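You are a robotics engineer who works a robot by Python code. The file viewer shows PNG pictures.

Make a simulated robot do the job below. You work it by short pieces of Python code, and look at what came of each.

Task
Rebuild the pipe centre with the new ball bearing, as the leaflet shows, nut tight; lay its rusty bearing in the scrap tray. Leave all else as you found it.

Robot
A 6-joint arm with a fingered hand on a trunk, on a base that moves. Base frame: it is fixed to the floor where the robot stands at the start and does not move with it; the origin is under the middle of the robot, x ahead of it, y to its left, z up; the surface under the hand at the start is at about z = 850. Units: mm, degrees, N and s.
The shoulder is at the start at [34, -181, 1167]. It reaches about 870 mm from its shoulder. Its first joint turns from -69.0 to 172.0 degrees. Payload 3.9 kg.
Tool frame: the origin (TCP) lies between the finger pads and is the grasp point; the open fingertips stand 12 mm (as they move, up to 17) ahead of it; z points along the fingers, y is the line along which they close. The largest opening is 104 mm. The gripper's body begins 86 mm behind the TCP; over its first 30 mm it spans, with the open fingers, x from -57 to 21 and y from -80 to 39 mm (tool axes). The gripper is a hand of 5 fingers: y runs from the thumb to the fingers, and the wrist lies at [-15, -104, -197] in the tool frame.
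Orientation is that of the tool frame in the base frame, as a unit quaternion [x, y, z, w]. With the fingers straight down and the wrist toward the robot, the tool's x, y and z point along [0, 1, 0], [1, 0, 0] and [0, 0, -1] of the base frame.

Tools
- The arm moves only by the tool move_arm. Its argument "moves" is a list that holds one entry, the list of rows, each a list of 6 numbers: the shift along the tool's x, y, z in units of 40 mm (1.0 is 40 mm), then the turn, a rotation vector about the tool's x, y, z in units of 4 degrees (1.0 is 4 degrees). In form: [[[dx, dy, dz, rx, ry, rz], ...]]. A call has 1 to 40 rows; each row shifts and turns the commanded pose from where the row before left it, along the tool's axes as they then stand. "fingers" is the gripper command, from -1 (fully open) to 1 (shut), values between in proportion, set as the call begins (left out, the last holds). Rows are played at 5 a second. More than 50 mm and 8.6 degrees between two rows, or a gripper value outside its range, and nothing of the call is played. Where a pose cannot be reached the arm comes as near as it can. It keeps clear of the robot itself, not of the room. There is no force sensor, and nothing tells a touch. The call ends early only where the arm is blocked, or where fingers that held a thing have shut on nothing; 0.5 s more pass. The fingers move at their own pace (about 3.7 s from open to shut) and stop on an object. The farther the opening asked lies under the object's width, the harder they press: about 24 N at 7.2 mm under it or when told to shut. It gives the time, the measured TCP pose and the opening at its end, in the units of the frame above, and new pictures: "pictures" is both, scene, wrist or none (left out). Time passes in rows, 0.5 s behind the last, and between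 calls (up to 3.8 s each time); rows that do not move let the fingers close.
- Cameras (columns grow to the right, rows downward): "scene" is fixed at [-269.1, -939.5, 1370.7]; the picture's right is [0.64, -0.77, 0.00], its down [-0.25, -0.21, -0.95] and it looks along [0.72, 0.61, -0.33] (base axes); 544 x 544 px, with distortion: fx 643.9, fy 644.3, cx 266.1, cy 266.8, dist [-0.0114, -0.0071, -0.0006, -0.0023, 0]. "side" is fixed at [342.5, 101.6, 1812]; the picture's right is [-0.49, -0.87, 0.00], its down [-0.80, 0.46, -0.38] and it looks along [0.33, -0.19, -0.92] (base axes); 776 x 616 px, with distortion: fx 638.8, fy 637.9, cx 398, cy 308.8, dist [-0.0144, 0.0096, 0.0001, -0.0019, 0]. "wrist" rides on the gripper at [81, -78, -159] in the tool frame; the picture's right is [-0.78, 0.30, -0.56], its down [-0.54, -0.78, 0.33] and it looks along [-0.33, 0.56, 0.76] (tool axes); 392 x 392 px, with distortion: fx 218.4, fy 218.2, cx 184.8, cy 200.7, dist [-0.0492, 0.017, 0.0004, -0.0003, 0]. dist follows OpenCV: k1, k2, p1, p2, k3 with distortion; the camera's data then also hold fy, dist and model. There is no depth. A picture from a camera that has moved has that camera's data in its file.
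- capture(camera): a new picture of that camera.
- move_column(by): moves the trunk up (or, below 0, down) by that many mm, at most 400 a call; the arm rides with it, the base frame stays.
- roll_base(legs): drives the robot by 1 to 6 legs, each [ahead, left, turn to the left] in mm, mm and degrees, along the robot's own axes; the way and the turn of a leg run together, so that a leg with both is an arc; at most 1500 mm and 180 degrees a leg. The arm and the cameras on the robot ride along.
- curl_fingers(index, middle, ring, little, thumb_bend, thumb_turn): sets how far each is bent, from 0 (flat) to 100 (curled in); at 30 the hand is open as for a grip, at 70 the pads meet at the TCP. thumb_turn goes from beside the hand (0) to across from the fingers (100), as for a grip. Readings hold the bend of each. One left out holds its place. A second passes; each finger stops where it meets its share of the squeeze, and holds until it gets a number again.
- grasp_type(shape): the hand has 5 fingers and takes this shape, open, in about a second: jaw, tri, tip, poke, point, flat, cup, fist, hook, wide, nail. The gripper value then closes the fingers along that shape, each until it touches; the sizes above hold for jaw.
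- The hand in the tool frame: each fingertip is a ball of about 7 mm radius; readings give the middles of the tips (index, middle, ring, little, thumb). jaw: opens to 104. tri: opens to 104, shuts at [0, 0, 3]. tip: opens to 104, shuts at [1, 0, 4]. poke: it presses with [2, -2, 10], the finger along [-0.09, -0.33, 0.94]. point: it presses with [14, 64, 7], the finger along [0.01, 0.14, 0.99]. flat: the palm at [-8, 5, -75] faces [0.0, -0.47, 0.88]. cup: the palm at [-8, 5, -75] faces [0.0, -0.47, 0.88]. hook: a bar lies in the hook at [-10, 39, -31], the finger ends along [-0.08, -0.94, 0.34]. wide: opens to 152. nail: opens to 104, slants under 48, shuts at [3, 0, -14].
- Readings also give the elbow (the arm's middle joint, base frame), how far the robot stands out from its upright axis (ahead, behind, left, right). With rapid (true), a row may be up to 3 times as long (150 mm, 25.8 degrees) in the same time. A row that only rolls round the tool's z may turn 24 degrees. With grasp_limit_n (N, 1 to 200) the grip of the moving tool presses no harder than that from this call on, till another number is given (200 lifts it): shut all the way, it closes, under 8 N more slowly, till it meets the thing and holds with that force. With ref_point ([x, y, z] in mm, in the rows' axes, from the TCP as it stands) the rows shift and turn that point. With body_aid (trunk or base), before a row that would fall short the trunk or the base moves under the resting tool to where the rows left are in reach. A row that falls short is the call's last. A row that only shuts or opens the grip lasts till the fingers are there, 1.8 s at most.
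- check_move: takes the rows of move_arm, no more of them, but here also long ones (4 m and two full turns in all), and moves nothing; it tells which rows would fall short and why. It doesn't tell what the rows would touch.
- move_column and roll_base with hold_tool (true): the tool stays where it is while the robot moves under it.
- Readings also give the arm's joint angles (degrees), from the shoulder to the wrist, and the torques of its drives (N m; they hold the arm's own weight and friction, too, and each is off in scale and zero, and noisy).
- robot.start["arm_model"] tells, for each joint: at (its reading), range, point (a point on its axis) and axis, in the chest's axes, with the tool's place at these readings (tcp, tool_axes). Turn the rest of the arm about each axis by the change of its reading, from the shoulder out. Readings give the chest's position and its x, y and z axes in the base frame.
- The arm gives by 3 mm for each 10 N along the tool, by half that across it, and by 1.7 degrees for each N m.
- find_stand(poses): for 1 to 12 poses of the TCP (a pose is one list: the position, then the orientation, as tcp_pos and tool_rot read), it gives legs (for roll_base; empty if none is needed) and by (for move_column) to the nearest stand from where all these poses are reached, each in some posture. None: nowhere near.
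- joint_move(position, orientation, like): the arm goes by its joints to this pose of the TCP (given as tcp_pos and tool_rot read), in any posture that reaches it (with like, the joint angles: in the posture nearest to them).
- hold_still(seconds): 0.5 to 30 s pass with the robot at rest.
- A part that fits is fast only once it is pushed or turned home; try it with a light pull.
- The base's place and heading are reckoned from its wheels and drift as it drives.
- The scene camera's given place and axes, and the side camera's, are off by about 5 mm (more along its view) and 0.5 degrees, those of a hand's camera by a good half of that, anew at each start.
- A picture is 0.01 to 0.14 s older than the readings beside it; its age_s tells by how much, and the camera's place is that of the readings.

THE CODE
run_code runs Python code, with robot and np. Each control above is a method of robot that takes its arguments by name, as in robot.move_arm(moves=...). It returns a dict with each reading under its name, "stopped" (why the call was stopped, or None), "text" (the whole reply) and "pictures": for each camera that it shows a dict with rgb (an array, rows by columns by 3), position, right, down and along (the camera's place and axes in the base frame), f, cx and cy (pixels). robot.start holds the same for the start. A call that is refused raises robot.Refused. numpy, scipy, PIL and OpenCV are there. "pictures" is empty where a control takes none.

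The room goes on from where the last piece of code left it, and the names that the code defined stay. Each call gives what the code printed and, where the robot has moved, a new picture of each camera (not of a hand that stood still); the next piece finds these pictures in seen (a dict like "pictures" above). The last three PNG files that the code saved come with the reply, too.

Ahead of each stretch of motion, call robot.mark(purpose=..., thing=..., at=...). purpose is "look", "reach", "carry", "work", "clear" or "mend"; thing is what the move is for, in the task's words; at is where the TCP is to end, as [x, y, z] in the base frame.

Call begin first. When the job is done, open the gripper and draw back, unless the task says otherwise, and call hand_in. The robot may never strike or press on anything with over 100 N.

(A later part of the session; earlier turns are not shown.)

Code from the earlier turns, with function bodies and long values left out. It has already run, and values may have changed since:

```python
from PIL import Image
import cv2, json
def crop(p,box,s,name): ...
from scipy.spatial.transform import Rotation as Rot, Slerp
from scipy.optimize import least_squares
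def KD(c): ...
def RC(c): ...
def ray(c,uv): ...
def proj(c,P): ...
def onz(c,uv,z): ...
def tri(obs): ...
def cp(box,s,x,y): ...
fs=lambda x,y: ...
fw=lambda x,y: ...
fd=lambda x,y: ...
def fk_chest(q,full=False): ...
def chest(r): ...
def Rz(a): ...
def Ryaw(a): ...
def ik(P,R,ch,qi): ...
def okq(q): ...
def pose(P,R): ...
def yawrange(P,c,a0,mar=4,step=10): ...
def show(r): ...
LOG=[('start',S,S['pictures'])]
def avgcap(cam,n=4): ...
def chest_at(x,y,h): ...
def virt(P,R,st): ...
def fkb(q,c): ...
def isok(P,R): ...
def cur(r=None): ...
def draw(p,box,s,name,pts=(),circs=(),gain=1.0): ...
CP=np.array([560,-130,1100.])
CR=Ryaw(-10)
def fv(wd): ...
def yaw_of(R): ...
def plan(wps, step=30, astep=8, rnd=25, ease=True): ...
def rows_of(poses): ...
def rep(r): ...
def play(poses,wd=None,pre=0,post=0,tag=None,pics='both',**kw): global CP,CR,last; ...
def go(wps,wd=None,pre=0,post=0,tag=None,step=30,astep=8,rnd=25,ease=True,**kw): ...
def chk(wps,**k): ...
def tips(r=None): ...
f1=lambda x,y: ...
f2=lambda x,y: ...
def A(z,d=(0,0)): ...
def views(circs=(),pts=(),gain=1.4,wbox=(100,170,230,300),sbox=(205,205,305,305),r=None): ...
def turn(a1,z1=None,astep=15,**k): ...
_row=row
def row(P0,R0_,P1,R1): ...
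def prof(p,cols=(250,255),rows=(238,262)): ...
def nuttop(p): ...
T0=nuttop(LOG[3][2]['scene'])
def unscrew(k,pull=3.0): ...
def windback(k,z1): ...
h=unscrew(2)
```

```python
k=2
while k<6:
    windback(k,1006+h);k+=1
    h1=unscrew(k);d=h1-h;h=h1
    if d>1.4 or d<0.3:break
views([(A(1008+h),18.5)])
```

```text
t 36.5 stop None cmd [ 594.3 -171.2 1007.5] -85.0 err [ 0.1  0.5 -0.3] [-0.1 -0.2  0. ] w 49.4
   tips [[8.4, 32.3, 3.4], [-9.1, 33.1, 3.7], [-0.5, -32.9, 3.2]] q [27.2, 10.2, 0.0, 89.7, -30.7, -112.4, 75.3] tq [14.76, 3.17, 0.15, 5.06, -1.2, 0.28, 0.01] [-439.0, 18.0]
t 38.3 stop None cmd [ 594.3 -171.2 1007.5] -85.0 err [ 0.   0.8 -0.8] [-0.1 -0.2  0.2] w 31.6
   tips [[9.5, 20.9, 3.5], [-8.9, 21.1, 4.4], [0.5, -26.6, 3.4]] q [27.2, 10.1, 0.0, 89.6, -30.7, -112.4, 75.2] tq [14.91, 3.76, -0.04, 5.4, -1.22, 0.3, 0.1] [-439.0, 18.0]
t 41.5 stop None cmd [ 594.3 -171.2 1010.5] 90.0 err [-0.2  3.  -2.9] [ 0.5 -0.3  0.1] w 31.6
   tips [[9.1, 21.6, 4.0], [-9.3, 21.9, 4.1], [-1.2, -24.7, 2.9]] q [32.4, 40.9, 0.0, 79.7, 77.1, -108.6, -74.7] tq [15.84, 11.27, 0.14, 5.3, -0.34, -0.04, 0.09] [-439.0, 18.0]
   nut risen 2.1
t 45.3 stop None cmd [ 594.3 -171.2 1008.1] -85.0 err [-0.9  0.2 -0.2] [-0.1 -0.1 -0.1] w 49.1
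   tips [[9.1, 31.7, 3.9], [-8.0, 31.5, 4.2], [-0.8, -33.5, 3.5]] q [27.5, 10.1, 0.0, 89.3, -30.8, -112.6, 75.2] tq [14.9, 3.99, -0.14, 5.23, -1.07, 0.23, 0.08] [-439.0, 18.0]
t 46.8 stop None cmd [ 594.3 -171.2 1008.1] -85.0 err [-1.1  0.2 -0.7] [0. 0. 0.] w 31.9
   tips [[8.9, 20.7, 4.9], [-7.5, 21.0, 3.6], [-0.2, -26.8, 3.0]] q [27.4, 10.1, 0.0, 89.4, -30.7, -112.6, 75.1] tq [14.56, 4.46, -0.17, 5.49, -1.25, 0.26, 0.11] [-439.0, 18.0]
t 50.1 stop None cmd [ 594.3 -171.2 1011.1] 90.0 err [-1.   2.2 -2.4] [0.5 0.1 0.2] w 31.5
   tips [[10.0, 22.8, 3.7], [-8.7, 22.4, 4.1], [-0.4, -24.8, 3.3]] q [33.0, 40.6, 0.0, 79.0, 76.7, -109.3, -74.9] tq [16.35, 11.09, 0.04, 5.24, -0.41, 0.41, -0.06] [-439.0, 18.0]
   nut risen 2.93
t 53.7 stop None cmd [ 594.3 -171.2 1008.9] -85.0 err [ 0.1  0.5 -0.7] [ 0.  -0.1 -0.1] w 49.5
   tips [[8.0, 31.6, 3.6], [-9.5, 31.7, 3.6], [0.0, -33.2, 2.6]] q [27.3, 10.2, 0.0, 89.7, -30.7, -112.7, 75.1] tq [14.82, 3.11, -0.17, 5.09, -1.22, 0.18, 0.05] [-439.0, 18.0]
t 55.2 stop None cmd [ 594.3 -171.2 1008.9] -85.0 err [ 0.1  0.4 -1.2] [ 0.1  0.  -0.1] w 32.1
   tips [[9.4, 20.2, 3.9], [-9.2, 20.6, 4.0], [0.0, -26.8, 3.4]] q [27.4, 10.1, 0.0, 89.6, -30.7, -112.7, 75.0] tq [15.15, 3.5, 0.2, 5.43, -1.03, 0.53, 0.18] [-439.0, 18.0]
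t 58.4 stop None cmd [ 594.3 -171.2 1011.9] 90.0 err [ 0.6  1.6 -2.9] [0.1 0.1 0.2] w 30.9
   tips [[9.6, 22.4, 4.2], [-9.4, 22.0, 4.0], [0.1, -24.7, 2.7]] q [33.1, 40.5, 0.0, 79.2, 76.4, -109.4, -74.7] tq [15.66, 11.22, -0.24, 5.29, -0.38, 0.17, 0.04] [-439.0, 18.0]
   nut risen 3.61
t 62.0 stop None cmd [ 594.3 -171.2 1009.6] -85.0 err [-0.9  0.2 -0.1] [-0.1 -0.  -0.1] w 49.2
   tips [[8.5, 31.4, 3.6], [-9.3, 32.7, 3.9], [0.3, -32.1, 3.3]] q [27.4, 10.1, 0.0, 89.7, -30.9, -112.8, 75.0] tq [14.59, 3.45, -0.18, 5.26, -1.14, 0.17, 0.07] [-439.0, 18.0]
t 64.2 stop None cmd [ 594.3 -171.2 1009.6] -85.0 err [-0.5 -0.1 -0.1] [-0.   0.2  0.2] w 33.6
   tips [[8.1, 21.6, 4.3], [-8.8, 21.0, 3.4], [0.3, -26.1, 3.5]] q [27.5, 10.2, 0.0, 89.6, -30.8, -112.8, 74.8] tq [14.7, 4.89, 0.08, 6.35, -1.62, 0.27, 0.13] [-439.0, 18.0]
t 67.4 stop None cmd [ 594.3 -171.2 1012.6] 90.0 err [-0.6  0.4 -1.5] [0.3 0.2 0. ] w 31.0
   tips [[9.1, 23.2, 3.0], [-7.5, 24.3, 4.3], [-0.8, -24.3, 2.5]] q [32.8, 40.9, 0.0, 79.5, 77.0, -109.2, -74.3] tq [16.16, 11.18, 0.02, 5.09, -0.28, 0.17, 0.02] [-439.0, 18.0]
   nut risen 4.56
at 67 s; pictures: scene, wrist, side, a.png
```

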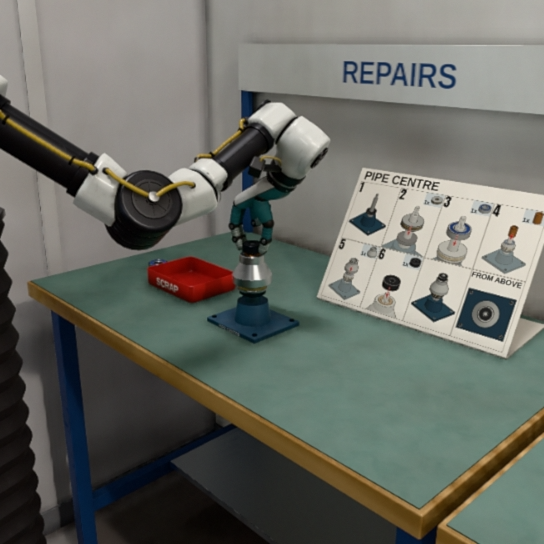

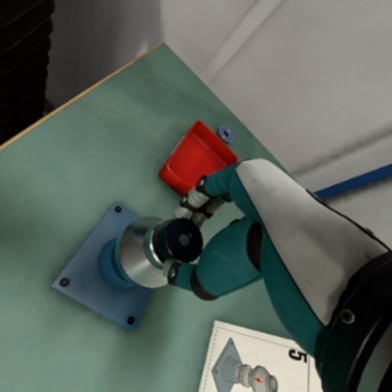

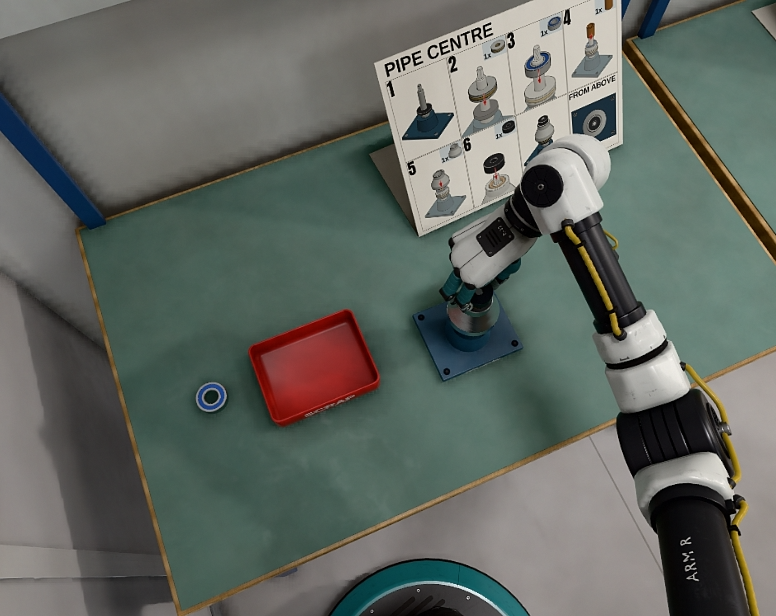

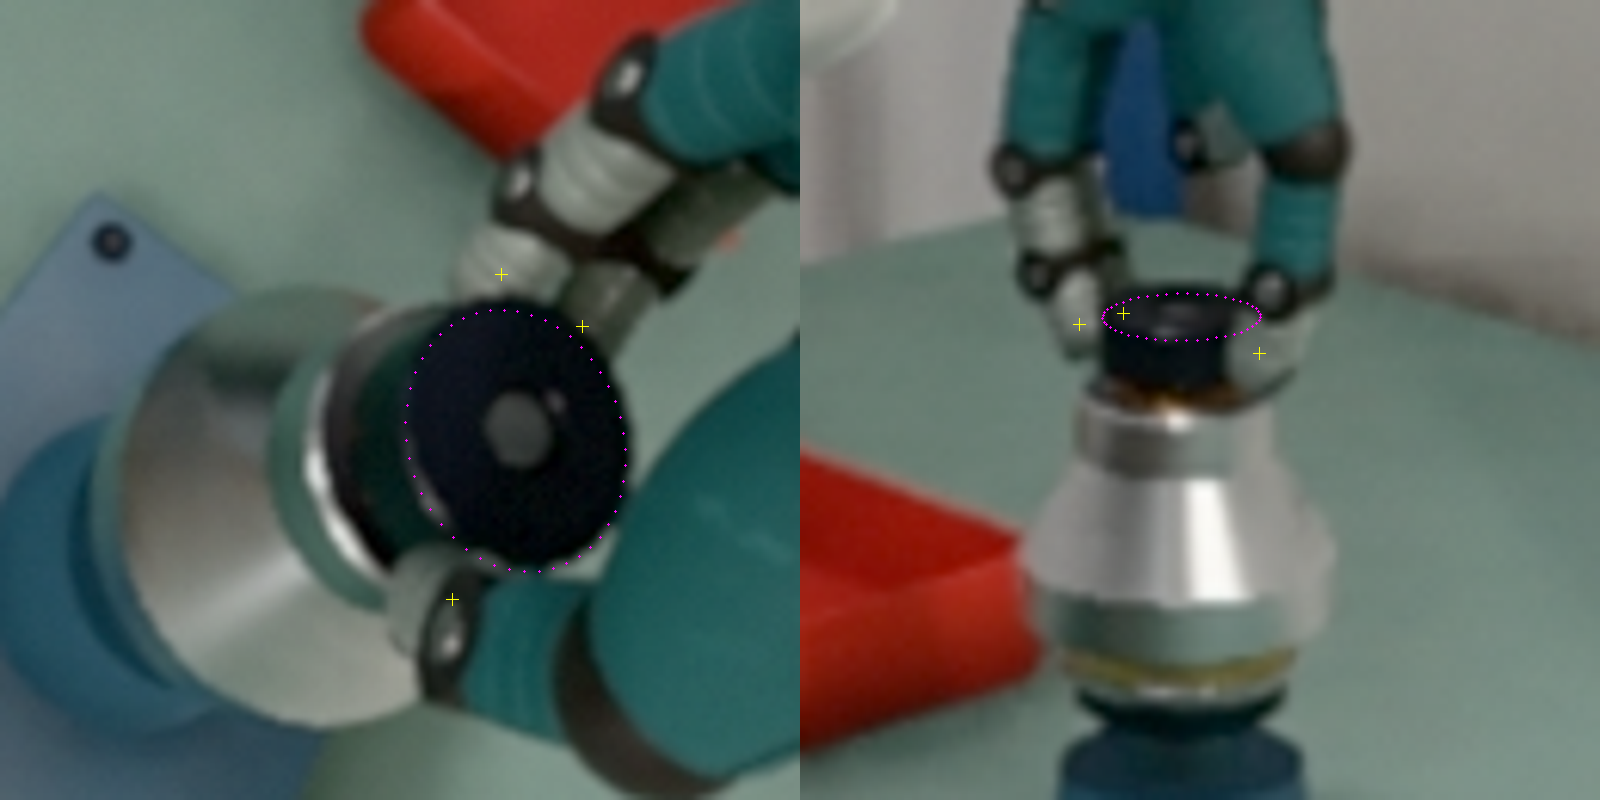

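```python
while k<9:
    windback(k,1006+h);k+=1
    h1=unscrew(k);d=h1-h;h=h1
    if d>1.3 or d<0.35:break
views([(A(1008+h),18.5)])
```

```text
t 71.0 stop None cmd [ 594.3 -171.2 1010.6] -85.0 err [-0.6 -0.8  1.2] [ 0.  -0.5  0.3] w 49.2
   tips [[9.2, 29.9, 4.3], [-9.0, 32.7, 3.1], [0.6, -32.8, 3.2]] q [27.4, 10.3, 0.0, 90.0, -30.5, -112.7, 74.9] tq [14.42, 3.59, -0.08, 5.56, -1.14, 0.18, 0.01] [-439.0, 18.0]
t 72.6 stop None cmd [ 594.3 -171.2 1010.6] -85.0 err [-0.9 -0.6  0.8] [ 0.1 -0.3  0.4] w 32.4
   tips [[8.4, 20.5, 3.7], [-8.3, 22.1, 2.6], [0.2, -26.3, 2.7]] q [27.4, 10.3, 0.0, 90.0, -30.5, -112.7, 74.7] tq [14.11, 4.26, 0.24, 5.69, -1.28, 0.21, 0.1] [-439.0, 18.0]
t 75.8 stop None cmd [ 594.3 -171.2 1013.6] 90.0 err [ 0.1  2.1 -2.3] [ 0.5 -0.   0. ] w 29.8
   tips [[10.0, 21.5, 4.2], [-9.9, 23.7, 3.9], [-0.8, -25.0, 3.6]] q [32.8, 40.9, 0.0, 79.6, 77.2, -109.2, -74.2] tq [16.32, 11.24, -0.08, 5.19, -0.55, 0.41, -0.04] [-439.0, 18.0]
   nut risen 5.46
t 79.6 stop None cmd [ 594.3 -171.2 1011.5] -85.0 err [-1.3  0.7  0.9] [-0.2 -0.  -0.1] w 49.0
   tips [[9.0, 31.0, 3.9], [-8.2, 31.6, 4.0], [0.2, -33.5, 2.8]] q [27.7, 10.2, 0.0, 89.9, -31.0, -113.1, 74.6] tq [13.97, 3.91, -0.3, 4.97, -1.05, 0.37, 0.13] [-439.0, 18.0]
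t 81.1 stop None cmd [ 594.3 -171.2 1011.5] -85.0 err [ 1.4 -0.2 -0.6] [-0.   0.1  0.2] w 31.8
   tips [[8.8, 21.2, 3.6], [-8.6, 20.6, 3.9], [0.6, -27.4, 3.5]] q [27.7, 10.3, 0.0, 89.7, -30.7, -113.0, 74.7] tq [14.28, 3.86, 0.14, 5.82, -1.28, 0.11, 0.09] [-439.0, 18.0]
t 84.4 stop None cmd [ 594.3 -171.2 1014.5] 90.0 err [ 0.6  0.6 -1.4] [ 0.5 -0.1  0.1] w 31.4
   tips [[7.9, 22.0, 3.9], [-9.2, 22.6, 4.1], [-0.8, -24.9, 3.4]] q [33.0, 40.9, 0.0, 79.4, 77.1, -109.2, -74.4] tq [16.08, 12.18, 0.18, 5.79, -0.4, 0.55, 0.06] [-439.0, 18.0]
   nut risen 6.46
t 88.0 stop None cmd [ 594.3 -171.2 1012.5] -85.0 err [ 0.4  0.5 -0.8] [ 0.   0.  -0.1] w 49.5
   tips [[8.8, 31.8, 4.2], [-7.8, 32.3, 4.6], [0.5, -33.1, 2.4]] q [27.8, 10.4, 0.0, 89.8, -30.6, -113.2, 74.6] tq [14.6, 3.68, -0.2, 5.51, -1.14, 0.21, 0.13] [-439.0, 18.0]
t 89.6 stop None cmd [ 594.3 -171.2 1012.5] -85.0 err [0.7 0.5 0.4] [0.2 0.1 0. ] w 32.8
   tips [[8.9, 20.8, 4.5], [-7.6, 21.5, 3.4], [-0.2, -26.6, 2.6]] q [27.8, 10.3, 0.0, 89.8, -30.5, -113.3, 74.5] tq [14.76, 4.48, -0.23, 5.43, -1.39, 0.27, 0.13] [-439.0, 18.0]
t 92.8 stop None cmd [ 594.3 -171.2 1015.5] 90.0 err [-0.5  1.4 -0.1] [0.2 0.2 0. ] w 31.0
   tips [[9.7, 22.4, 3.7], [-8.9, 23.4, 3.9], [-0.4, -24.1, 3.7]] q [33.2, 40.9, 0.0, 79.6, 77.1, -109.6, -73.9] tq [14.93, 10.48, 0.04, 4.44, -0.63, 0.31, -0.03] [-439.0, 18.0]
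   nut risen 8.1
at 93 s; pictures: scene, wrist, side, a.png
```

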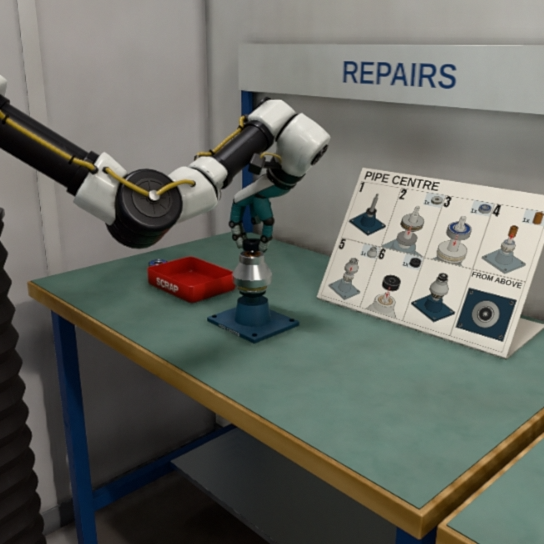

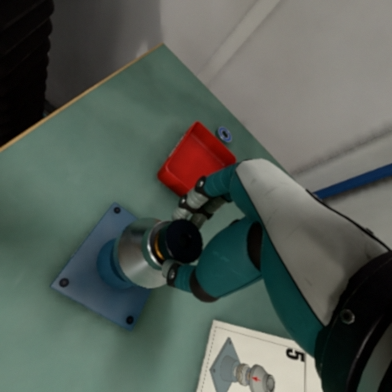

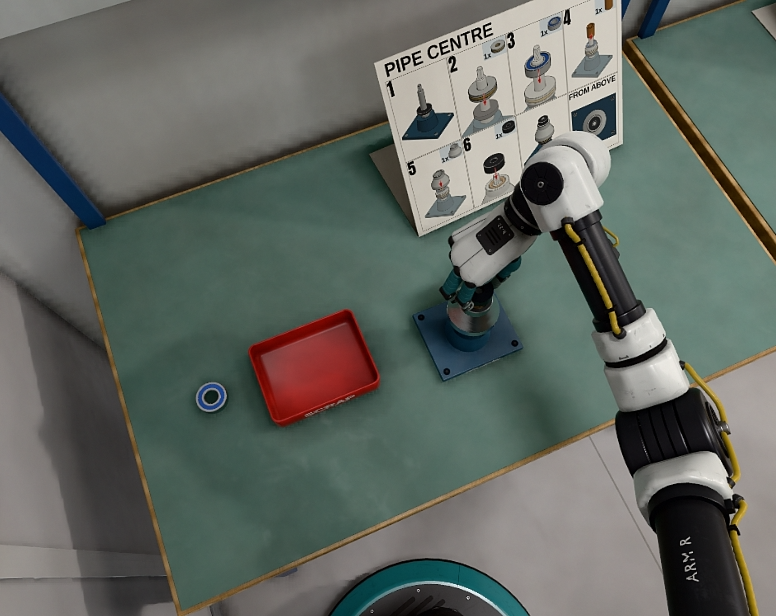

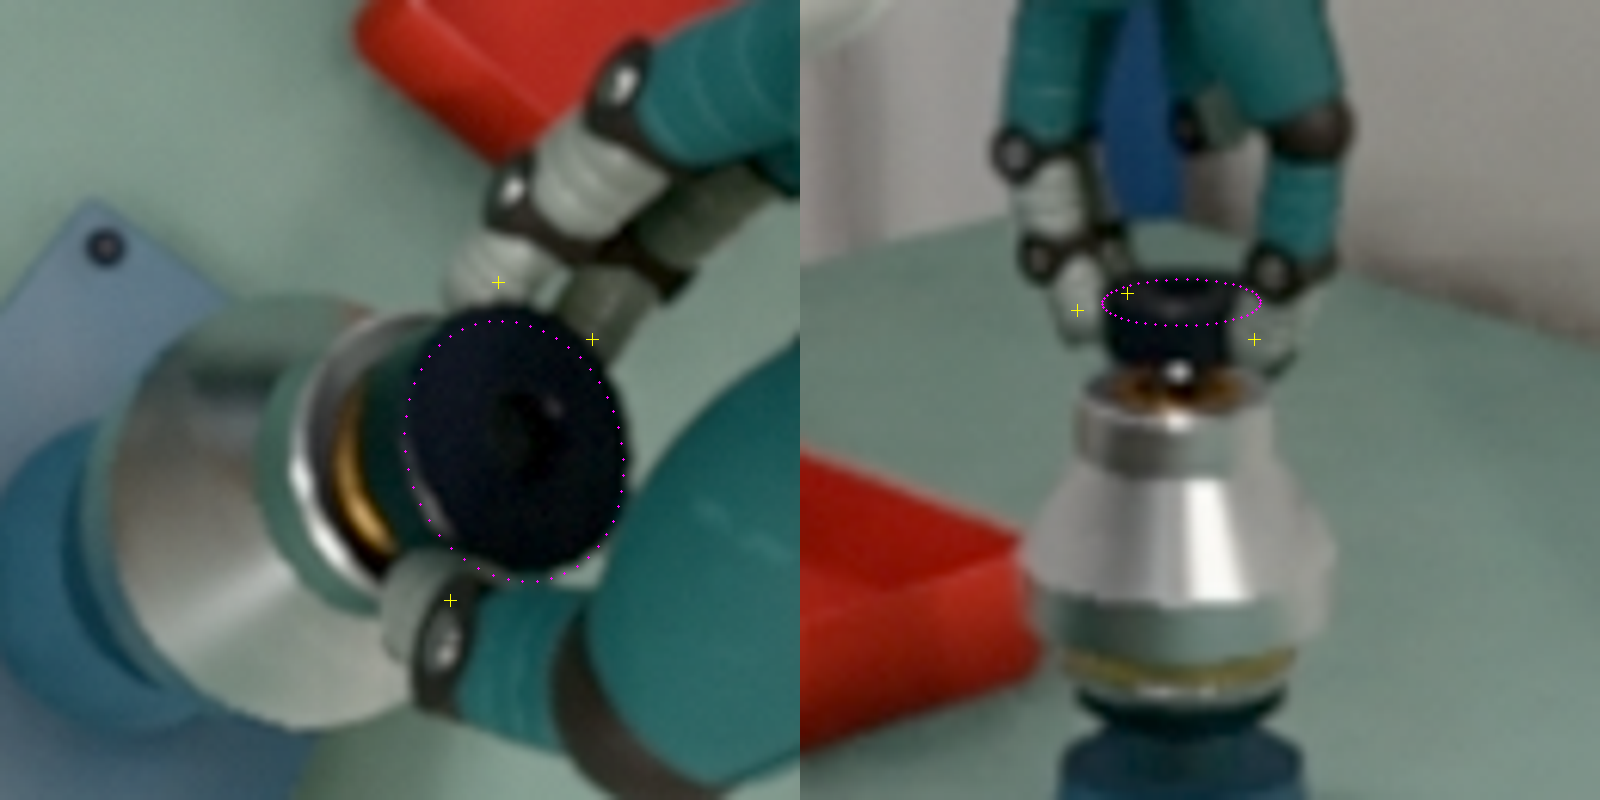

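```python
from scipy import ndimage as ndi
SCR=np.array([[650.3,-117.5,858],[551.4,-105.8,858],[538,-224.5,858],[637.2,-236.3,858]])
def circ(C,rad,n=48):
    t=np.linspace(0,2*np.pi,n+1)[:-1];return np.array(C)+rad*np.c_[np.cos(t),np.sin(t),0*t]
def screw(p,P,rad=4.9,W=11):
    u=proj(p,P)[0];x,y=int(round(u[0])),int(round(u[1]));H,Wd=p['rgb'].shape[:2]
    if not(W<x<Wd-W-1 and W<y<H-W-1):return None
    ar=cv2.contourArea(proj(p,circ(P,rad)).astype(np.float32));rp=np.sqrt(ar/np.pi)
    a=p['rgb'][y-W:y+W+1,x-W:x+W+1,2].astype(np.float32);s=8
    b=cv2.resize(a,None,fx=s,fy=s,interpolation=cv2.INTER_CUBIC)
    yy,xx=np.mgrid[:b.shape[0],:b.shape[1]];xx=(xx+.5)/s-.5+x-W;yy=(yy+.5)/s-.5+y-W
    c=u.copy()
    for it in range(3):
        d=np.hypot(xx-c[0],yy-c[1]);hi=np.median(b[(d>rp*1.35)&(d<rp*1.8)]);lo=np.percentile(b[d<rp*1.3],8)
        m=ndi.binary_fill_holes(b<(hi*.55+lo*.45));l,n=ndi.label(m)
        if n==0:return None
        cnt=[((l==i)&(d<rp*1.3)).sum() for i in range(1,n+1)];mm=l==1+int(np.argmax(cnt))
        c=np.array([xx[mm].mean(),yy[mm].mean()])
        if np.linalg.norm(c-u)>5:return None
    q=mm.sum()/s/s/ar
    return c if .7<q<1.35 else None
def screws(p): return {i:c for i in range(4) for c in[screw(p,SCR[i])] if c is not None}
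def camfrom(p,P,R,he):
    c=dict(p);M=R@Rot.from_rotvec(he[3:6],degrees=True).as_matrix()@HE_R
    c['position']=P+R@(HE_t+he[:3]);c['right'],c['down'],c['along']=M.T;return c
P_,R_=cur(LOG[4][1]);HE_R=R_.T@RC(LOG[4][2]['wrist']).T;HE_t=R_.T@(LOG[4][2]['wrist']['position']-P_);print(HE_t)
def plate(x): return np.array([x[0],x[1],x[2]])+(Rz(x[3])@np.array([[x[4],x[5],0],[-x[4],x[5],0],[-x[4],-x[5],0],[x[4],-x[5],0]]).T).T
def calib():
    V=[(t,r_,p['wrist'],screws(p['wrist'])) for t,r_,p in LOG[2:] if 'wrist' in p]
    V=[v for v in V if len(v[3])>=2]
    def f(x):
        he=x[:6];SP=plate(x[6:12]);o=[he[:3]/2.5,he[3:]/.35]
        for j,(t,r_,p,s) in enumerate(V):
            P,R=cur(r_);d=x[12+6*j:18+6*j];c=camfrom(p,P+d[:3],Rot.from_rotvec(d[3:],degrees=True).as_matrix()@R,he)
            o+=[d[:3]/.7,d[3:]/.12,((proj(c,SP[list(s)])-np.array(list(s.values())))/.15).ravel()]
        return np.concatenate(o)
    x0=np.r_[np.zeros(6),594.3,-171.2,858,-6.5,50,60,np.zeros(6*len(V))]
    s=least_squares(f,x0);sd_=np.sqrt(np.diag(np.linalg.inv(s.jac.T@s.jac)))
    print(len(V),'rms',np.sqrt(np.mean(s.fun**2)),'\nhe',s.x[:6],sd_[:6],'\nplate',s.x[6:12],sd_[6:12])
    return s.x,V
X,V=calib()
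for j,(t,r_,p,s) in enumerate(V):
    if 'cmd' in r_: print(t,list(s),(cur(r_)[0]+X[12+6*j:15+6*j]-r_['cmd'][0]).round(1),X[12+6*j:18+6*j])
```

```text
[  80.74  -77.06 -160.  ]
30 rms 1.2416971621330326 
he [-4.05 -1.08  0.23 -0.22  0.64  0.18] [0.89 1.01 2.49 0.16 0.15 0.26] 
plate [ 594.12 -169.26  863.82   -6.3    48.54   58.96] [0.16 0.16 3.34 0.27 0.34 0.42]
overnut [0, 1, 3] [-0.4  0.3 -0.6] [-0.29  0.67  0.51  0.02  0.05  0.11]
atnut [1, 3] [-0.   0.4 -0.3] [ 0.09  0.05  0.37 -0.01 -0.02 -0.04]
gripnut [1, 3] [ 0.8  0.6 -0.1] [ 0.52 -0.65 -0.35 -0.05 -0.04  0.01]
turn1 [1, 2, 3] [-2.   0.7  0.7] [-0.2   0.39  0.1   0.12  0.06 -0.56]
back1 [1, 3] [ 0.4 -0.6  0.3] [-0.2   0.11  0.6   0.    0.01  0.01]
grip2 [1, 3] [ 0.4 -0.5 -0.2] [-0.49  0.36  0.15  0.03  0.04  0.  ]
turn2 [1, 2, 3] [-1.2  2.3 -1.4] [-0.31  0.18 -0.16  0.04  0.02  0.14]
back2 [1, 3] [ 0.1  0.3 -0.2] [ 0.02 -0.18  0.08 -0.    0.    0.04]
grip3 [1, 3] [-0.4  0.7 -0.7] [-0.44 -0.06  0.11  0.    0.04  0.02]
turn3 [1, 2, 3] [-0.2  2.  -2.4] [ 0.03 -0.99  0.46 -0.01  0.01  0.01]
back3 [1, 3] [-0.2  0.8 -0.5] [ 0.7   0.56 -0.26  0.05 -0.05  0.02]
grip4 [1, 3] [-0.3  0.5 -0.8] [ 0.76  0.3  -0.1   0.02 -0.06  0.01]
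turn4 [1, 2, 3] [-0.3  1.4 -2.2] [ 0.67 -0.82  0.16  0.   -0.03 -0.11]
back4 [1, 3] [-0.   0.4 -0.4] [-0.14 -0.11  0.35  0.02  0.03  0.11]
grip5 [1, 3] [-0.4  0.1 -0.8] [-0.51 -0.25  0.41  0.01  0.05  0.1 ]
turn5 [1, 2, 3] [ 0.6  2.3 -2.2] [-0.01  0.66  0.69  0.18  0.07 -0.46]
back5 [1, 2, 3] [-1.4  0.3 -2.5] [-0.54  0.06 -2.37  0.26 -0.22 -0.03]
grip6 [1, 3] [-0.   0.6 -0.5] [ 0.46  0.73 -0.36  0.06 -0.03  0.01]
turn6 [1, 2, 3] [-0.1  0.7 -1.6] [ 0.49  0.35 -0.1   0.09 -0.01 -0.2 ]
back6 [1, 3] [-0.4 -0.8  0.4] [ 0.21 -0.03 -0.84  0.18  0.1   0.63]
grip7 [1, 3] [-0.3  0.2  0. ] [ 0.59  0.76 -0.81  0.07 -0.03  0.03]
turn7 [1, 2, 3] [-0.6  1.8 -1.9] [-0.72 -0.33  0.4   0.06  0.09 -0.26]
back7 [1, 3] [-0.5  0.2  0.7] [ 0.76 -0.47 -0.26 -0.02 -0.04  0.09]
grip8 [1, 3] [ 0.4  0.  -0.3] [-1.03  0.23  0.23  0.02  0.08 -0.  ]
turn8 [1, 2, 3] [-0.1  1.6 -1.8] [-0.66  1.   -0.41  0.12  0.06  0.12]
back8 [1, 3] [ 0.4 -1.   0.2] [-0.03 -1.53  0.92 -0.09  0.02  0.16]
grip9 [1, 3] [0.1 0.5 0.1] [-0.59  0.03 -0.3   0.03  0.06  0.07]
turn9 [1, 2, 3] [ 0.   1.1 -0.2] [ 0.51 -0.28 -0.13  0.06  0.   -0.28]
at 93 s; pictures: none, as the robot has not moved
```

```python
tiles=[]
for j in[2,3,4,5,7,len(LOG)-3,len(LOG)-1]:
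    p=LOG[j][2]['wrist'];rowt=[]
    for i in range(4):
        u=proj(p,SCR[i])[0];x,y=int(u[0]),int(u[1]);box=(x-12,y-12,x+13,y+13)
        im=draw(p,box,7,None,circs=[(SCR[i],4.9)],gain=1.5);c=screw(p,SCR[i])
        if c is not None: cv2.drawMarker(im,tuple(int(v) for v in((c+.5-box[:2])*7)),(0,255,0),cv2.MARKER_CROSS,10,1)
        rowt.append(im)
    tiles.append(np.vstack(rowt))
Image.fromarray(np.hstack(tiles)).save('a.png')
```

```text
at 93 s; pictures: a.png
```

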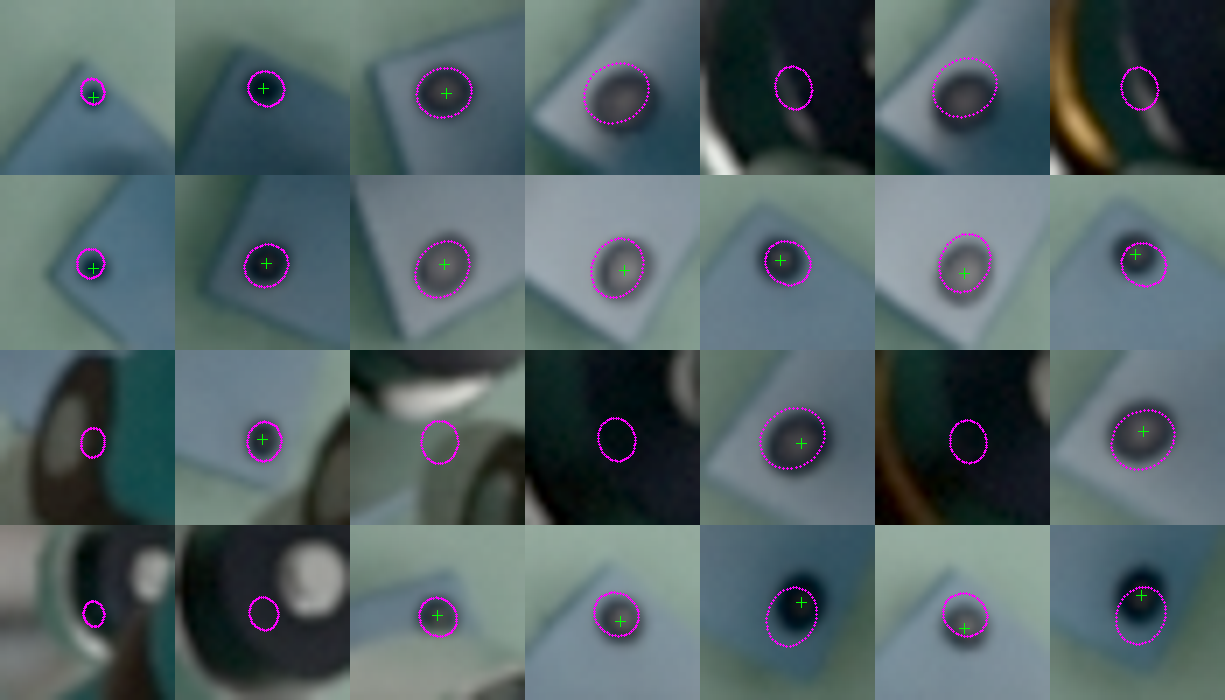

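```python
from scipy.special import erf
def screw(p,P,W=11):
    u=proj(p,P)[0];x,y=int(round(u[0])),int(round(u[1]));H,Wd=p['rgb'].shape[:2]
    if not(W<x<Wd-W-1 and W<y<H-W-1):return None
    Jm=np.c_[proj(p,P+[1,0,0])[0]-u,proj(p,P+[0,1,0])[0]-u];Ji=np.linalg.inv(Jm);sc_=np.sqrt(abs(np.linalg.det(Jm)))
    rgb=p['rgb'][y-W:y+W+1,x-W:x+W+1].astype(float);a=rgb[...,1:].mean(2).ravel()
    yy,xx=np.mgrid[y-W:y+W+1,x-W:x+W+1];G=np.c_[xx.ravel(),yy.ravel()]
    best=None
    for dx in np.arange(-4,4.1,1):
        for dy in np.arange(-4,4.1,1):
            rr=np.linalg.norm((G-u-[dx,dy])@Ji.T,axis=1);o=a[(rr>5.5)&(rr<8)];s=np.percentile(o,30)-a[rr<4].mean()
            if best is None or s>best[0]:best=(s,u+[dx,dy])
    c=best[1]
    for it in range(2):
        m=np.linalg.norm((G-c)@Ji.T,axis=1)<7.8
        def f(z,ret=False):
            d=(G[m]-z[:2])@Ji.T;rr=np.linalg.norm(d,axis=1);sg=abs(z[3])/sc_
            D=.5-.5*erf((rr-z[2])/sg/1.414);I=np.exp(-rr**2/(2*(1.4**2+sg**2)))
            B=np.c_[1-D,(1-D)*d[:,0],(1-D)*d[:,1],D,I];k_=np.linalg.lstsq(B,a[m],rcond=None)[0]
            return k_ if ret else B@k_-a[m]
        s=least_squares(f,np.r_[c,4.5,.8]);c=s.x[:2]
        if np.linalg.norm(c-u)>6:return None
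    k_=f(s.x,True);rms=np.sqrt(np.mean(s.fun**2));rr=np.linalg.norm((G-c)@Ji.T,axis=1);col=rgb.reshape(-1,3)[(rr>5.5)&(rr<8)].mean(0)
    if not(3.8<s.x[2]<5.3) or k_[0]-k_[3]<15 or rms>.09*(k_[0]-k_[3]) or col[2]<col[1]:return None
    return c
_sc={}
def screws(p):
    k_=id(p['rgb'])
    if k_ not in _sc:_sc[k_]={i:c for i in range(4) for c in[screw(p,SCR[i])] if c is not None}
    return _sc[k_]
X,V=calib()
for j,(t,r_,p,s) in enumerate(V):
    print(t,list(s),(cur(r_)[0]+X[12+6*j:15+6*j]-r_['cmd'][0]).round(1) if 'cmd' in r_ else '',X[12+6*j:18+6*j])
```

```text
11 rms 0.7949802997325291 
he [ 0.35 -0.69  0.01 -0.31 -0.39  0.07] [1.44 1.71 2.5  0.21 0.25 0.33] 
plate [ 594.06 -169.71  869.13   -5.94   48.21   58.02] [0.36 0.38 5.2  0.34 0.68 0.87]
flip [0, 1]  [-0.19 -0.2  -0.02 -0.02  0.04  0.11]
turn1 [1, 2, 3] [-1.9  0.7  0.5] [-0.11  0.41 -0.1   0.06  0.03 -0.41]
turn2 [1, 2, 3] [-1.2  2.3 -1.5] [-0.26  0.18 -0.27 -0.03 -0.01  0.31]
turn3 [1, 3] [-0.1  2.2 -2.7] [ 0.13 -0.79  0.16 -0.09 -0.03  0.11]
turn4 [1, 2, 3] [-0.3  1.4 -2.4] [ 0.68 -0.84  0.05 -0.06 -0.06  0.04]
back4 [2, 3] [ 0.3  0.6 -0. ] [ 0.22  0.06  0.72 -0.01  0.03  0.04]
turn5 [1, 3] [ 0.7  2.2 -2.5] [ 0.1   0.59  0.39  0.13  0.05 -0.26]
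turn6 [1, 2, 3] [-0.1  0.7 -1.8] [ 0.46  0.33 -0.26  0.03 -0.03 -0.03]
turn7 [1, 2, 3] [-0.7  1.7 -2. ] [-0.75 -0.38  0.22 -0.    0.06 -0.1 ]
turn8 [1, 2, 3] [-0.1  1.6 -1.9] [-0.7   0.98 -0.59  0.05  0.03  0.29]
turn9 [1, 3] [-0.1  1.1 -0.4] [ 0.43 -0.33 -0.31 -0.   -0.02 -0.09]
at 93 s; pictures: none, as the robot has not moved
```

```python
import inspect
DBG=[]
def screw(p,P,W=11):
    u=proj(p,P)[0];x,y=int(round(u[0])),int(round(u[1]));H,Wd=p['rgb'].shape[:2]
    if not(W<x<Wd-W-1 and W<y<H-W-1):return None
    Jm=np.c_[proj(p,P+[1,0,0])[0]-u,proj(p,P+[0,1,0])[0]-u];Ji=np.linalg.inv(Jm);sc_=np.sqrt(abs(np.linalg.det(Jm)))
    rgb=p['rgb'][y-W:y+W+1,x-W:x+W+1].astype(float);a=(rgb@[.3,.59,.11]).ravel()
    yy,xx=np.mgrid[y-W:y+W+1,x-W:x+W+1];G=np.c_[xx.ravel(),yy.ravel()]
    best=None
    for dx in np.arange(-4,4.1,1):
        for dy in np.arange(-4,4.1,1):
            rr=np.linalg.norm((G-u-[dx,dy])@Ji.T,axis=1);o=a[(rr>5.5)&(rr<8)]
            if len(o)<5 or (rr<4).sum()<2:return None
            s=np.percentile(o,30)-a[rr<4].mean()
            if best is None or s>best[0]:best=(s,u+[dx,dy])
    c=best[1]
    for it in range(2):
        m=np.linalg.norm((G-c)@Ji.T,axis=1)<7.8
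        def f(z,ret=False):
            d=(G[m]-c-z[:2])@Ji.T;rr=np.linalg.norm(d,axis=1);sg=abs(z[3])/sc_
            D=.5-.5*erf((rr-z[2])/sg/1.414);I=np.exp(-rr**2/(2*(1.4**2+sg**2)))
            B=np.c_[1-D,(1-D)*d[:,0],(1-D)*d[:,1],D,I];k_=np.linalg.lstsq(B,a[m],rcond=None)[0]
            return k_ if ret else B@k_-a[m]
        s=least_squares(f,np.r_[0,0,4.5,.8],bounds=([-2,-2,3.5,.5],[2,2,5.5,1.3]));k_=f(s.x,True);c=c+s.x[:2]
    rms=np.sqrt(np.mean(s.fun**2));rr=np.linalg.norm((G-c)@Ji.T,axis=1);ring=rgb.reshape(-1,3)[(rr>5.5)&(rr<8)];col=ring.mean(0)
    DBG.append((s.x[2:].round(2),round(k_[0]-k_[3]),round(rms,1),col.round(0)))
    if k_[0]-k_[3]<15 or rms>.13*(k_[0]-k_[3]) or np.percentile(ring[:,2]-ring[:,1],15)<0:return None
    return c
for j in[2,3,4,5,7]:
    DBG=[];print([screw(LOG[j][2]['wrist'],SCR[i]) for i in range(4)]);print('   ',DBG)
_sc={}
X,V=calib()
for j,(t,r_,p,s) in enumerate(V):
    print(t,list(s),(cur(r_)[0]+X[12+6*j:15+6*j]-r_['cmd'][0]).round(1) if 'cmd' in r_ else '',X[12+6*j:18+6*j])
```

```text
[array([153.79, 240.37]), array([130.96, 269.85]), None, None]
    [(array([4.41, 1.3 ]), 77, np.float64(1.7), array([46., 72., 85.])), (array([4.81, 0.88]), 62, np.float64(2.4), array([42., 68., 81.])), (array([5.5, 1.3]), 135, np.float64(2.2), array([12., 19., 17.])), (array([5.5, 1.3]), 338, np.float64(5.7), array([16., 21., 21.]))]
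[array([114.18, 218.15]), array([ 89.63, 268.17]), array([150.03, 292.35]), array([167.26, 244.82])]
    [(array([4.57, 0.93]), 49, np.float64(1.2), array([23., 41., 50.])), (array([4.76, 0.88]), 55, np.float64(1.5), array([34., 50., 60.])), (array([3.57, 1.08]), 235, np.float64(2.0), array([68., 84., 93.])), (array([5.5, 1.3]), 62, np.float64(3.6), array([16., 17., 20.]))]
[array([ 63.12, 247.71]), array([ 86.99, 316.4 ]), None, None]
    [(array([5.23, 0.8 ]), 57, np.float64(2.3), array([51., 66., 76.])), (array([5.5 , 0.67]), 61, np.float64(2.3), array([ 83.,  93., 101.])), (array([5.5, 0.5]), 2, np.float64(3.4), array([44., 54., 45.])), (array([3.5 , 1.13]), 241, np.float64(7.1), array([66., 84., 89.]))]
[array([ 62.99, 276.24]), array([125.75, 322.09]), None, array([123.14, 208.23])]
    [(array([5.42, 0.85]), 52, np.float64(3.8), array([54., 69., 78.])), (array([5.43, 0.64]), 70, np.float64(4.6), array([102., 114., 123.])), (array([5.5, 1.3]), 6, np.float64(0.7), array([1., 4., 6.])), (array([5.16, 0.82]), 83, np.float64(4.3), array([ 79.,  97., 108.]))]
[array([173.44, 247.63]), array([119.05, 208.67]), array([ 65.71, 282.9 ]), array([132.88, 320.63])]
    [(array([5.5, 1.3]), 37, np.float64(3.2), array([ 6.,  8., 12.])), (array([4.98, 0.8 ]), 70, np.float64(2.2), array([55., 74., 87.])), (array([5.26, 0.79]), 63, np.float64(1.9), array([59., 72., 80.])), (array([5.09, 0.84]), 45, np.float64(1.2), array([25., 46., 57.]))]
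30 rms 2.8307825073526915 
he [-12.15  14.26   1.79   3.02   2.28  -0.79] [0.8  0.84 2.49 0.13 0.13 0.27] 
plate [ 593.56 -169.47  847.83   -5.45   50.42   59.74] [0.16 0.16 3.27 0.27 0.33 0.4 ]
stand [0, 1]  [ 3.44 -2.39  2.82 -0.59 -0.95 -0.02]
flip [0, 1, 2, 3]  [ 0.83 -2.66  3.15 -0.4  -0.27  0.27]
overnut [0, 1] [-0.8 -1.6 -0.9] [-0.68 -1.2   0.2  -0.11  0.08  0.12]
atnut [0, 1, 3] [ 0.1  0.8 -0. ] [ 0.22  0.41  0.68  0.02 -0.01 -0.08]
gripnut [0, 1, 3] [0.9 0.9 0.1] [ 0.61 -0.32 -0.08 -0.02 -0.03 -0.03]
turn1 [0, 1, 2, 3] [-3.   0.9 -0.6] [-1.17  0.64 -1.18 -0.09  0.27 -0.22]
back1 [0, 1, 3] [ 0.5 -0.3  0.5] [-0.13  0.41  0.82  0.03  0.02 -0.03]
grip2 [0, 1, 3] [ 0.6 -0.2  0.1] [-0.31  0.66  0.4   0.07  0.05 -0.03]
turn2 [0, 1, 2, 3] [-2.4  3.  -3.1] [-1.48  0.91 -1.93 -0.2   0.36  0.83]
back2 [0, 1, 3] [ 0.1  0.6 -0. ] [-0.    0.1   0.27  0.02  0.02 -0.02]
grip3 [0, 1, 3] [-0.4  1.1 -0.4] [-0.43  0.27  0.38  0.03  0.05 -0.03]
turn3 [1, 2, 3] [-0.9  1.7 -2.7] [-0.74 -1.3   0.23 -0.1   0.05 -0.07]
back3 [0, 1, 3] [-0.1  1.1  0. ] [ 0.77  0.89  0.22  0.08 -0.04 -0.03]
grip4 [0, 1, 3] [-0.3  0.8 -0.4] [ 0.8   0.62  0.27  0.05 -0.05 -0.03]
turn4 [0, 1, 2, 3] [-1.   1.5 -3.3] [ 0.   -0.74 -0.88 -0.17  0.12 -0.04]
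back4 [0, 1, 3] [-0.1  0.7 -0.1] [-0.17  0.23  0.67  0.03  0.04  0.11]
grip5 [0, 1, 3] [-0.5  0.5 -0.6] [-0.58  0.09  0.67  0.01  0.06  0.1 ]
turn5 [0, 1, 2, 3] [ 0.2  2.  -3. ] [-0.39  0.36 -0.05  0.05  0.1  -0.73]
back5 [0, 1, 3] [-0.5  0.8 -0.1] [ 0.39  0.57  0.05  0.06 -0.01  0.23]
grip6 [0, 1, 3] [-0.1  0.9 -0.1] [ 0.43  0.99 -0.03  0.07 -0.03 -0.  ]
turn6 [0, 1, 2, 3] [ 0.2  0.3 -3.3] [ 0.83 -0.13 -1.84 -0.12  0.09 -0.79]
back6 [0, 1, 3] [-0.8 -0.2  0.8] [-0.18  0.56 -0.47  0.11  0.08  0.74]
grip7 [0, 1, 3] [-0.5  0.3  0.4] [ 0.45  0.86 -0.41  0.08 -0.02  0.  ]
turn7 [1, 2, 3] [-1.3  1.6 -2. ] [-1.38 -0.52  0.29 -0.02  0.12 -0.35]
back7 [0, 1, 3] [-0.6  0.4  1.1] [ 0.75 -0.34  0.11 -0.   -0.03  0.04]
grip8 [0, 1, 3] [0.4 0.2 0.1] [-0.98  0.36  0.62  0.03  0.1  -0.03]
turn8 [0, 1, 2, 3] [ 0.2  1.7 -4.4] [-0.41  1.11 -3.03 -0.15  0.31 -0.14]
back8 [0, 1, 3] [ 0.3 -0.9  0.4] [-0.1  -1.38  1.13 -0.1   0.03  0.15]
grip9 [0, 1, 3] [0.  0.6 0.5] [-0.67  0.1   0.06  0.02  0.08  0.07]
turn9 [0, 1, 2, 3] [-0.2  2.2 -3.2] [ 0.29  0.82 -3.15 -0.26  0.35  0.07]
at 93 s; pictures: none, as the robot has not moved
```

```python
def screws(p):
    global DBG
    k_=id(p['rgb'])
    if k_ not in _sc:
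        o={}
        for i in range(4):
            DBG=[];c=screw(p,SCR[i])
            if c is not None and DBG[0][3][2]>35 and DBG[0][0][0]>4.2 and DBG[0][0][1]<1.12:o[i]=c
        _sc[k_]=(p['rgb'],o)
    return _sc[k_][1]
_sc={}
def calib():
    V=[(t,r_,p['wrist'],screws(p['wrist'])) for t,r_,p in LOG[2:] if 'wrist' in p]
    V=[v for v in V if len(v[3])>=1]
    def f(x):
        he=x[:6];SP=plate(x[6:12]);o=[he[:3]/2.5,he[3:]/.3]
        for j,(t,r_,p,s) in enumerate(V):
            P,R=cur(r_);d=x[12+6*j:18+6*j];c=camfrom(p,P+d[:3],Rot.from_rotvec(d[3:],degrees=True).as_matrix()@R,he)
            o+=[d[:3]/.7,d[3:]/[.12,.12,.25],((proj(c,SP[list(s)])-np.array(list(s.values())))/.15).ravel()]
        return np.concatenate(o)
    x0=np.r_[np.zeros(6),594.3,-171.2,858,-6.5,50,60,np.zeros(6*len(V))]
    s=least_squares(f,x0,loss='soft_l1',f_scale=2);sd_=np.sqrt(np.diag(np.linalg.inv(s.jac.T@s.jac)))
    print(len(V),'rms',np.sqrt(np.mean(s.fun**2)),'\nhe',s.x[:6],sd_[:6],'\nplate',s.x[6:12],sd_[6:12])
    return s.x,V
X,V=calib()
for j,(t,r_,p,s) in enumerate(V):
    print(t,list(s),(cur(r_)[0]+X[12+6*j:15+6*j]-r_['cmd'][0]).round(1) if 'cmd' in r_ else '',X[12+6*j:18+6*j])
```

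```text
30 rms 0.6872474898240377 
he [ 0.98  1.79  0.19 -0.16 -0.9  -0.11] [1.   1.45 2.5  0.19 0.26 0.26] 
plate [ 593.95 -169.61  876.39   -6.04   47.1    56.6 ] [0.16 0.17 4.74 0.27 0.58 0.77]
stand [1]  [-0.17  0.48 -0.18  0.1   0.04  0.03]
flip [0, 1]  [ 0.17 -0.2  -0.19 -0.02  0.    0.09]
overnut [0, 1] [-0.   0.2 -0.9] [0.08 0.63 0.16 0.06 0.   0.22]
atnut [0, 1, 3] [-0.1  0.3 -0.1] [-0.04 -0.05  0.6  -0.01  0.02 -0.08]
gripnut [0, 1, 3] [0.6 0.3 0. ] [ 0.33 -0.85 -0.19 -0.03 -0.   -0.02]
turn1 [1, 2, 3] [-1.8  0.7  0.4] [ 0.    0.44 -0.21  0.04  0.01 -0.92]
back1 [0, 1, 3] [ 0.3 -0.7  0.5] [-0.33  0.04  0.79  0.    0.04 -0.01]
grip2 [0, 1, 3] [ 0.3 -0.7  0.1] [-0.63  0.21  0.37  0.03  0.07 -0.01]
turn2 [1, 2, 3] [-1.1  2.2 -1.6] [-0.17  0.13 -0.4   0.03  0.02  0.13]
back2 [0, 1, 3] [-0.   0.1 -0.1] [-0.11 -0.4   0.15 -0.    0.03  0.02]
grip3 [0, 1, 3] [-0.5  0.5 -0.5] [-0.54 -0.27  0.27  0.    0.06  0.  ]
turn3 [1, 2, 3] [ 0.   1.9 -2.7] [ 0.21 -1.11  0.21 -0.02  0.01 -0.05]
back3 [0, 1, 3] [-0.2  0.6 -0.2] [ 0.72  0.43  0.    0.05 -0.01  0.01]
grip4 [0, 1, 3] [-0.4  0.4 -0.6] [ 0.71  0.18  0.11  0.02 -0.03  0.  ]
turn4 [1, 2, 3] [-0.2  1.3 -2.5] [ 0.75 -0.9  -0.09 -0.02 -0.03 -0.23]
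back4 [0, 1, 3] [-0.1  0.3 -0.2] [-0.24 -0.15  0.49  0.    0.04  0.2 ]
grip5 [0, 1, 3] [-0.6  0.1 -0.7] [-0.71 -0.26  0.56 -0.02  0.06  0.17]
turn5 [1, 2, 3] [ 0.6  2.2 -2.6] [-0.04  0.6   0.37  0.11  0.04 -0.73]
back5 [0, 1, 3] [-0.5  0.4 -0.3] [ 0.38  0.21 -0.16  0.02 -0.01  0.38]
grip6 [0, 1, 3] [-0.2  0.6 -0.4] [ 0.31  0.67 -0.26  0.04 -0.01  0.03]
turn6 [1, 2, 3] [-0.1  0.7 -1.9] [ 0.5   0.31 -0.43  0.05 -0.01 -0.33]
back6 [0, 1, 3] [-0.6 -0.4  0.5] [ 0.04  0.41 -0.76  0.05  0.03  1.17]
grip7 [0, 1, 3] [-0.3  0.1  0.1] [ 0.6   0.68 -0.75  0.06 -0.02  0.05]
turn7 [1, 2, 3] [-0.6  1.7 -2.2] [-0.73 -0.41  0.06  0.02  0.07 -0.44]
back7 [0, 1, 3] [-0.4  0.1  0.8] [ 0.88 -0.62 -0.18 -0.01 -0.02  0.1 ]
grip8 [0, 1, 3] [ 0.3 -0.1 -0.2] [-1.12  0.15  0.36  0.02  0.08 -0.  ]
turn8 [1, 2, 3] [-0.1  1.5 -2.1] [-0.67  0.95 -0.79  0.09  0.07  0.12]
back8 [0, 1, 3] [ 0.4 -1.1  0.2] [-0.05 -1.61  0.94 -0.07  0.02  0.26]
grip9 [0, 1, 3] [0.  0.5 0.2] [-0.66 -0.   -0.28  0.02  0.06  0.12]
turn9 [1, 2, 3] [-0.1  1.1 -0.6] [ 0.38 -0.34 -0.53  0.01  0.   -0.44]
at 93 s; pictures: none, as the robot has not moved
```

```python
AXY=np.array([594.0,-169.7])
robot.mark(purpose='carry',thing='nut',at=[480,-230,865])
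r=go([([594.1,-170.6,1020.5],90)],step=2,tag='lift1')
print((T0-nuttop(r['pictures']['scene']))*1.99)
views([(A(1022),18.5)])
```

```text
t 93.8 stop None cmd [ 594.1 -170.6 1020.5] 90.0 err [-0.7  0.7 -1.3] [0.  0.  0.1] w 30.8
   tips [[9.7, 22.4, 3.7], [-8.0, 23.2, 3.8], [-0.2, -25.8, 3.4]] q [33.3, 41.1, 0.0, 80.4, 77.2, -109.9, -73.4] tq [15.02, 11.09, -0.26, 5.08, -0.29, 0.17, 0.08] [-439.0, 18.0]
11.250131963031533
at 94 s; pictures: scene, wrist, side, a.png
```

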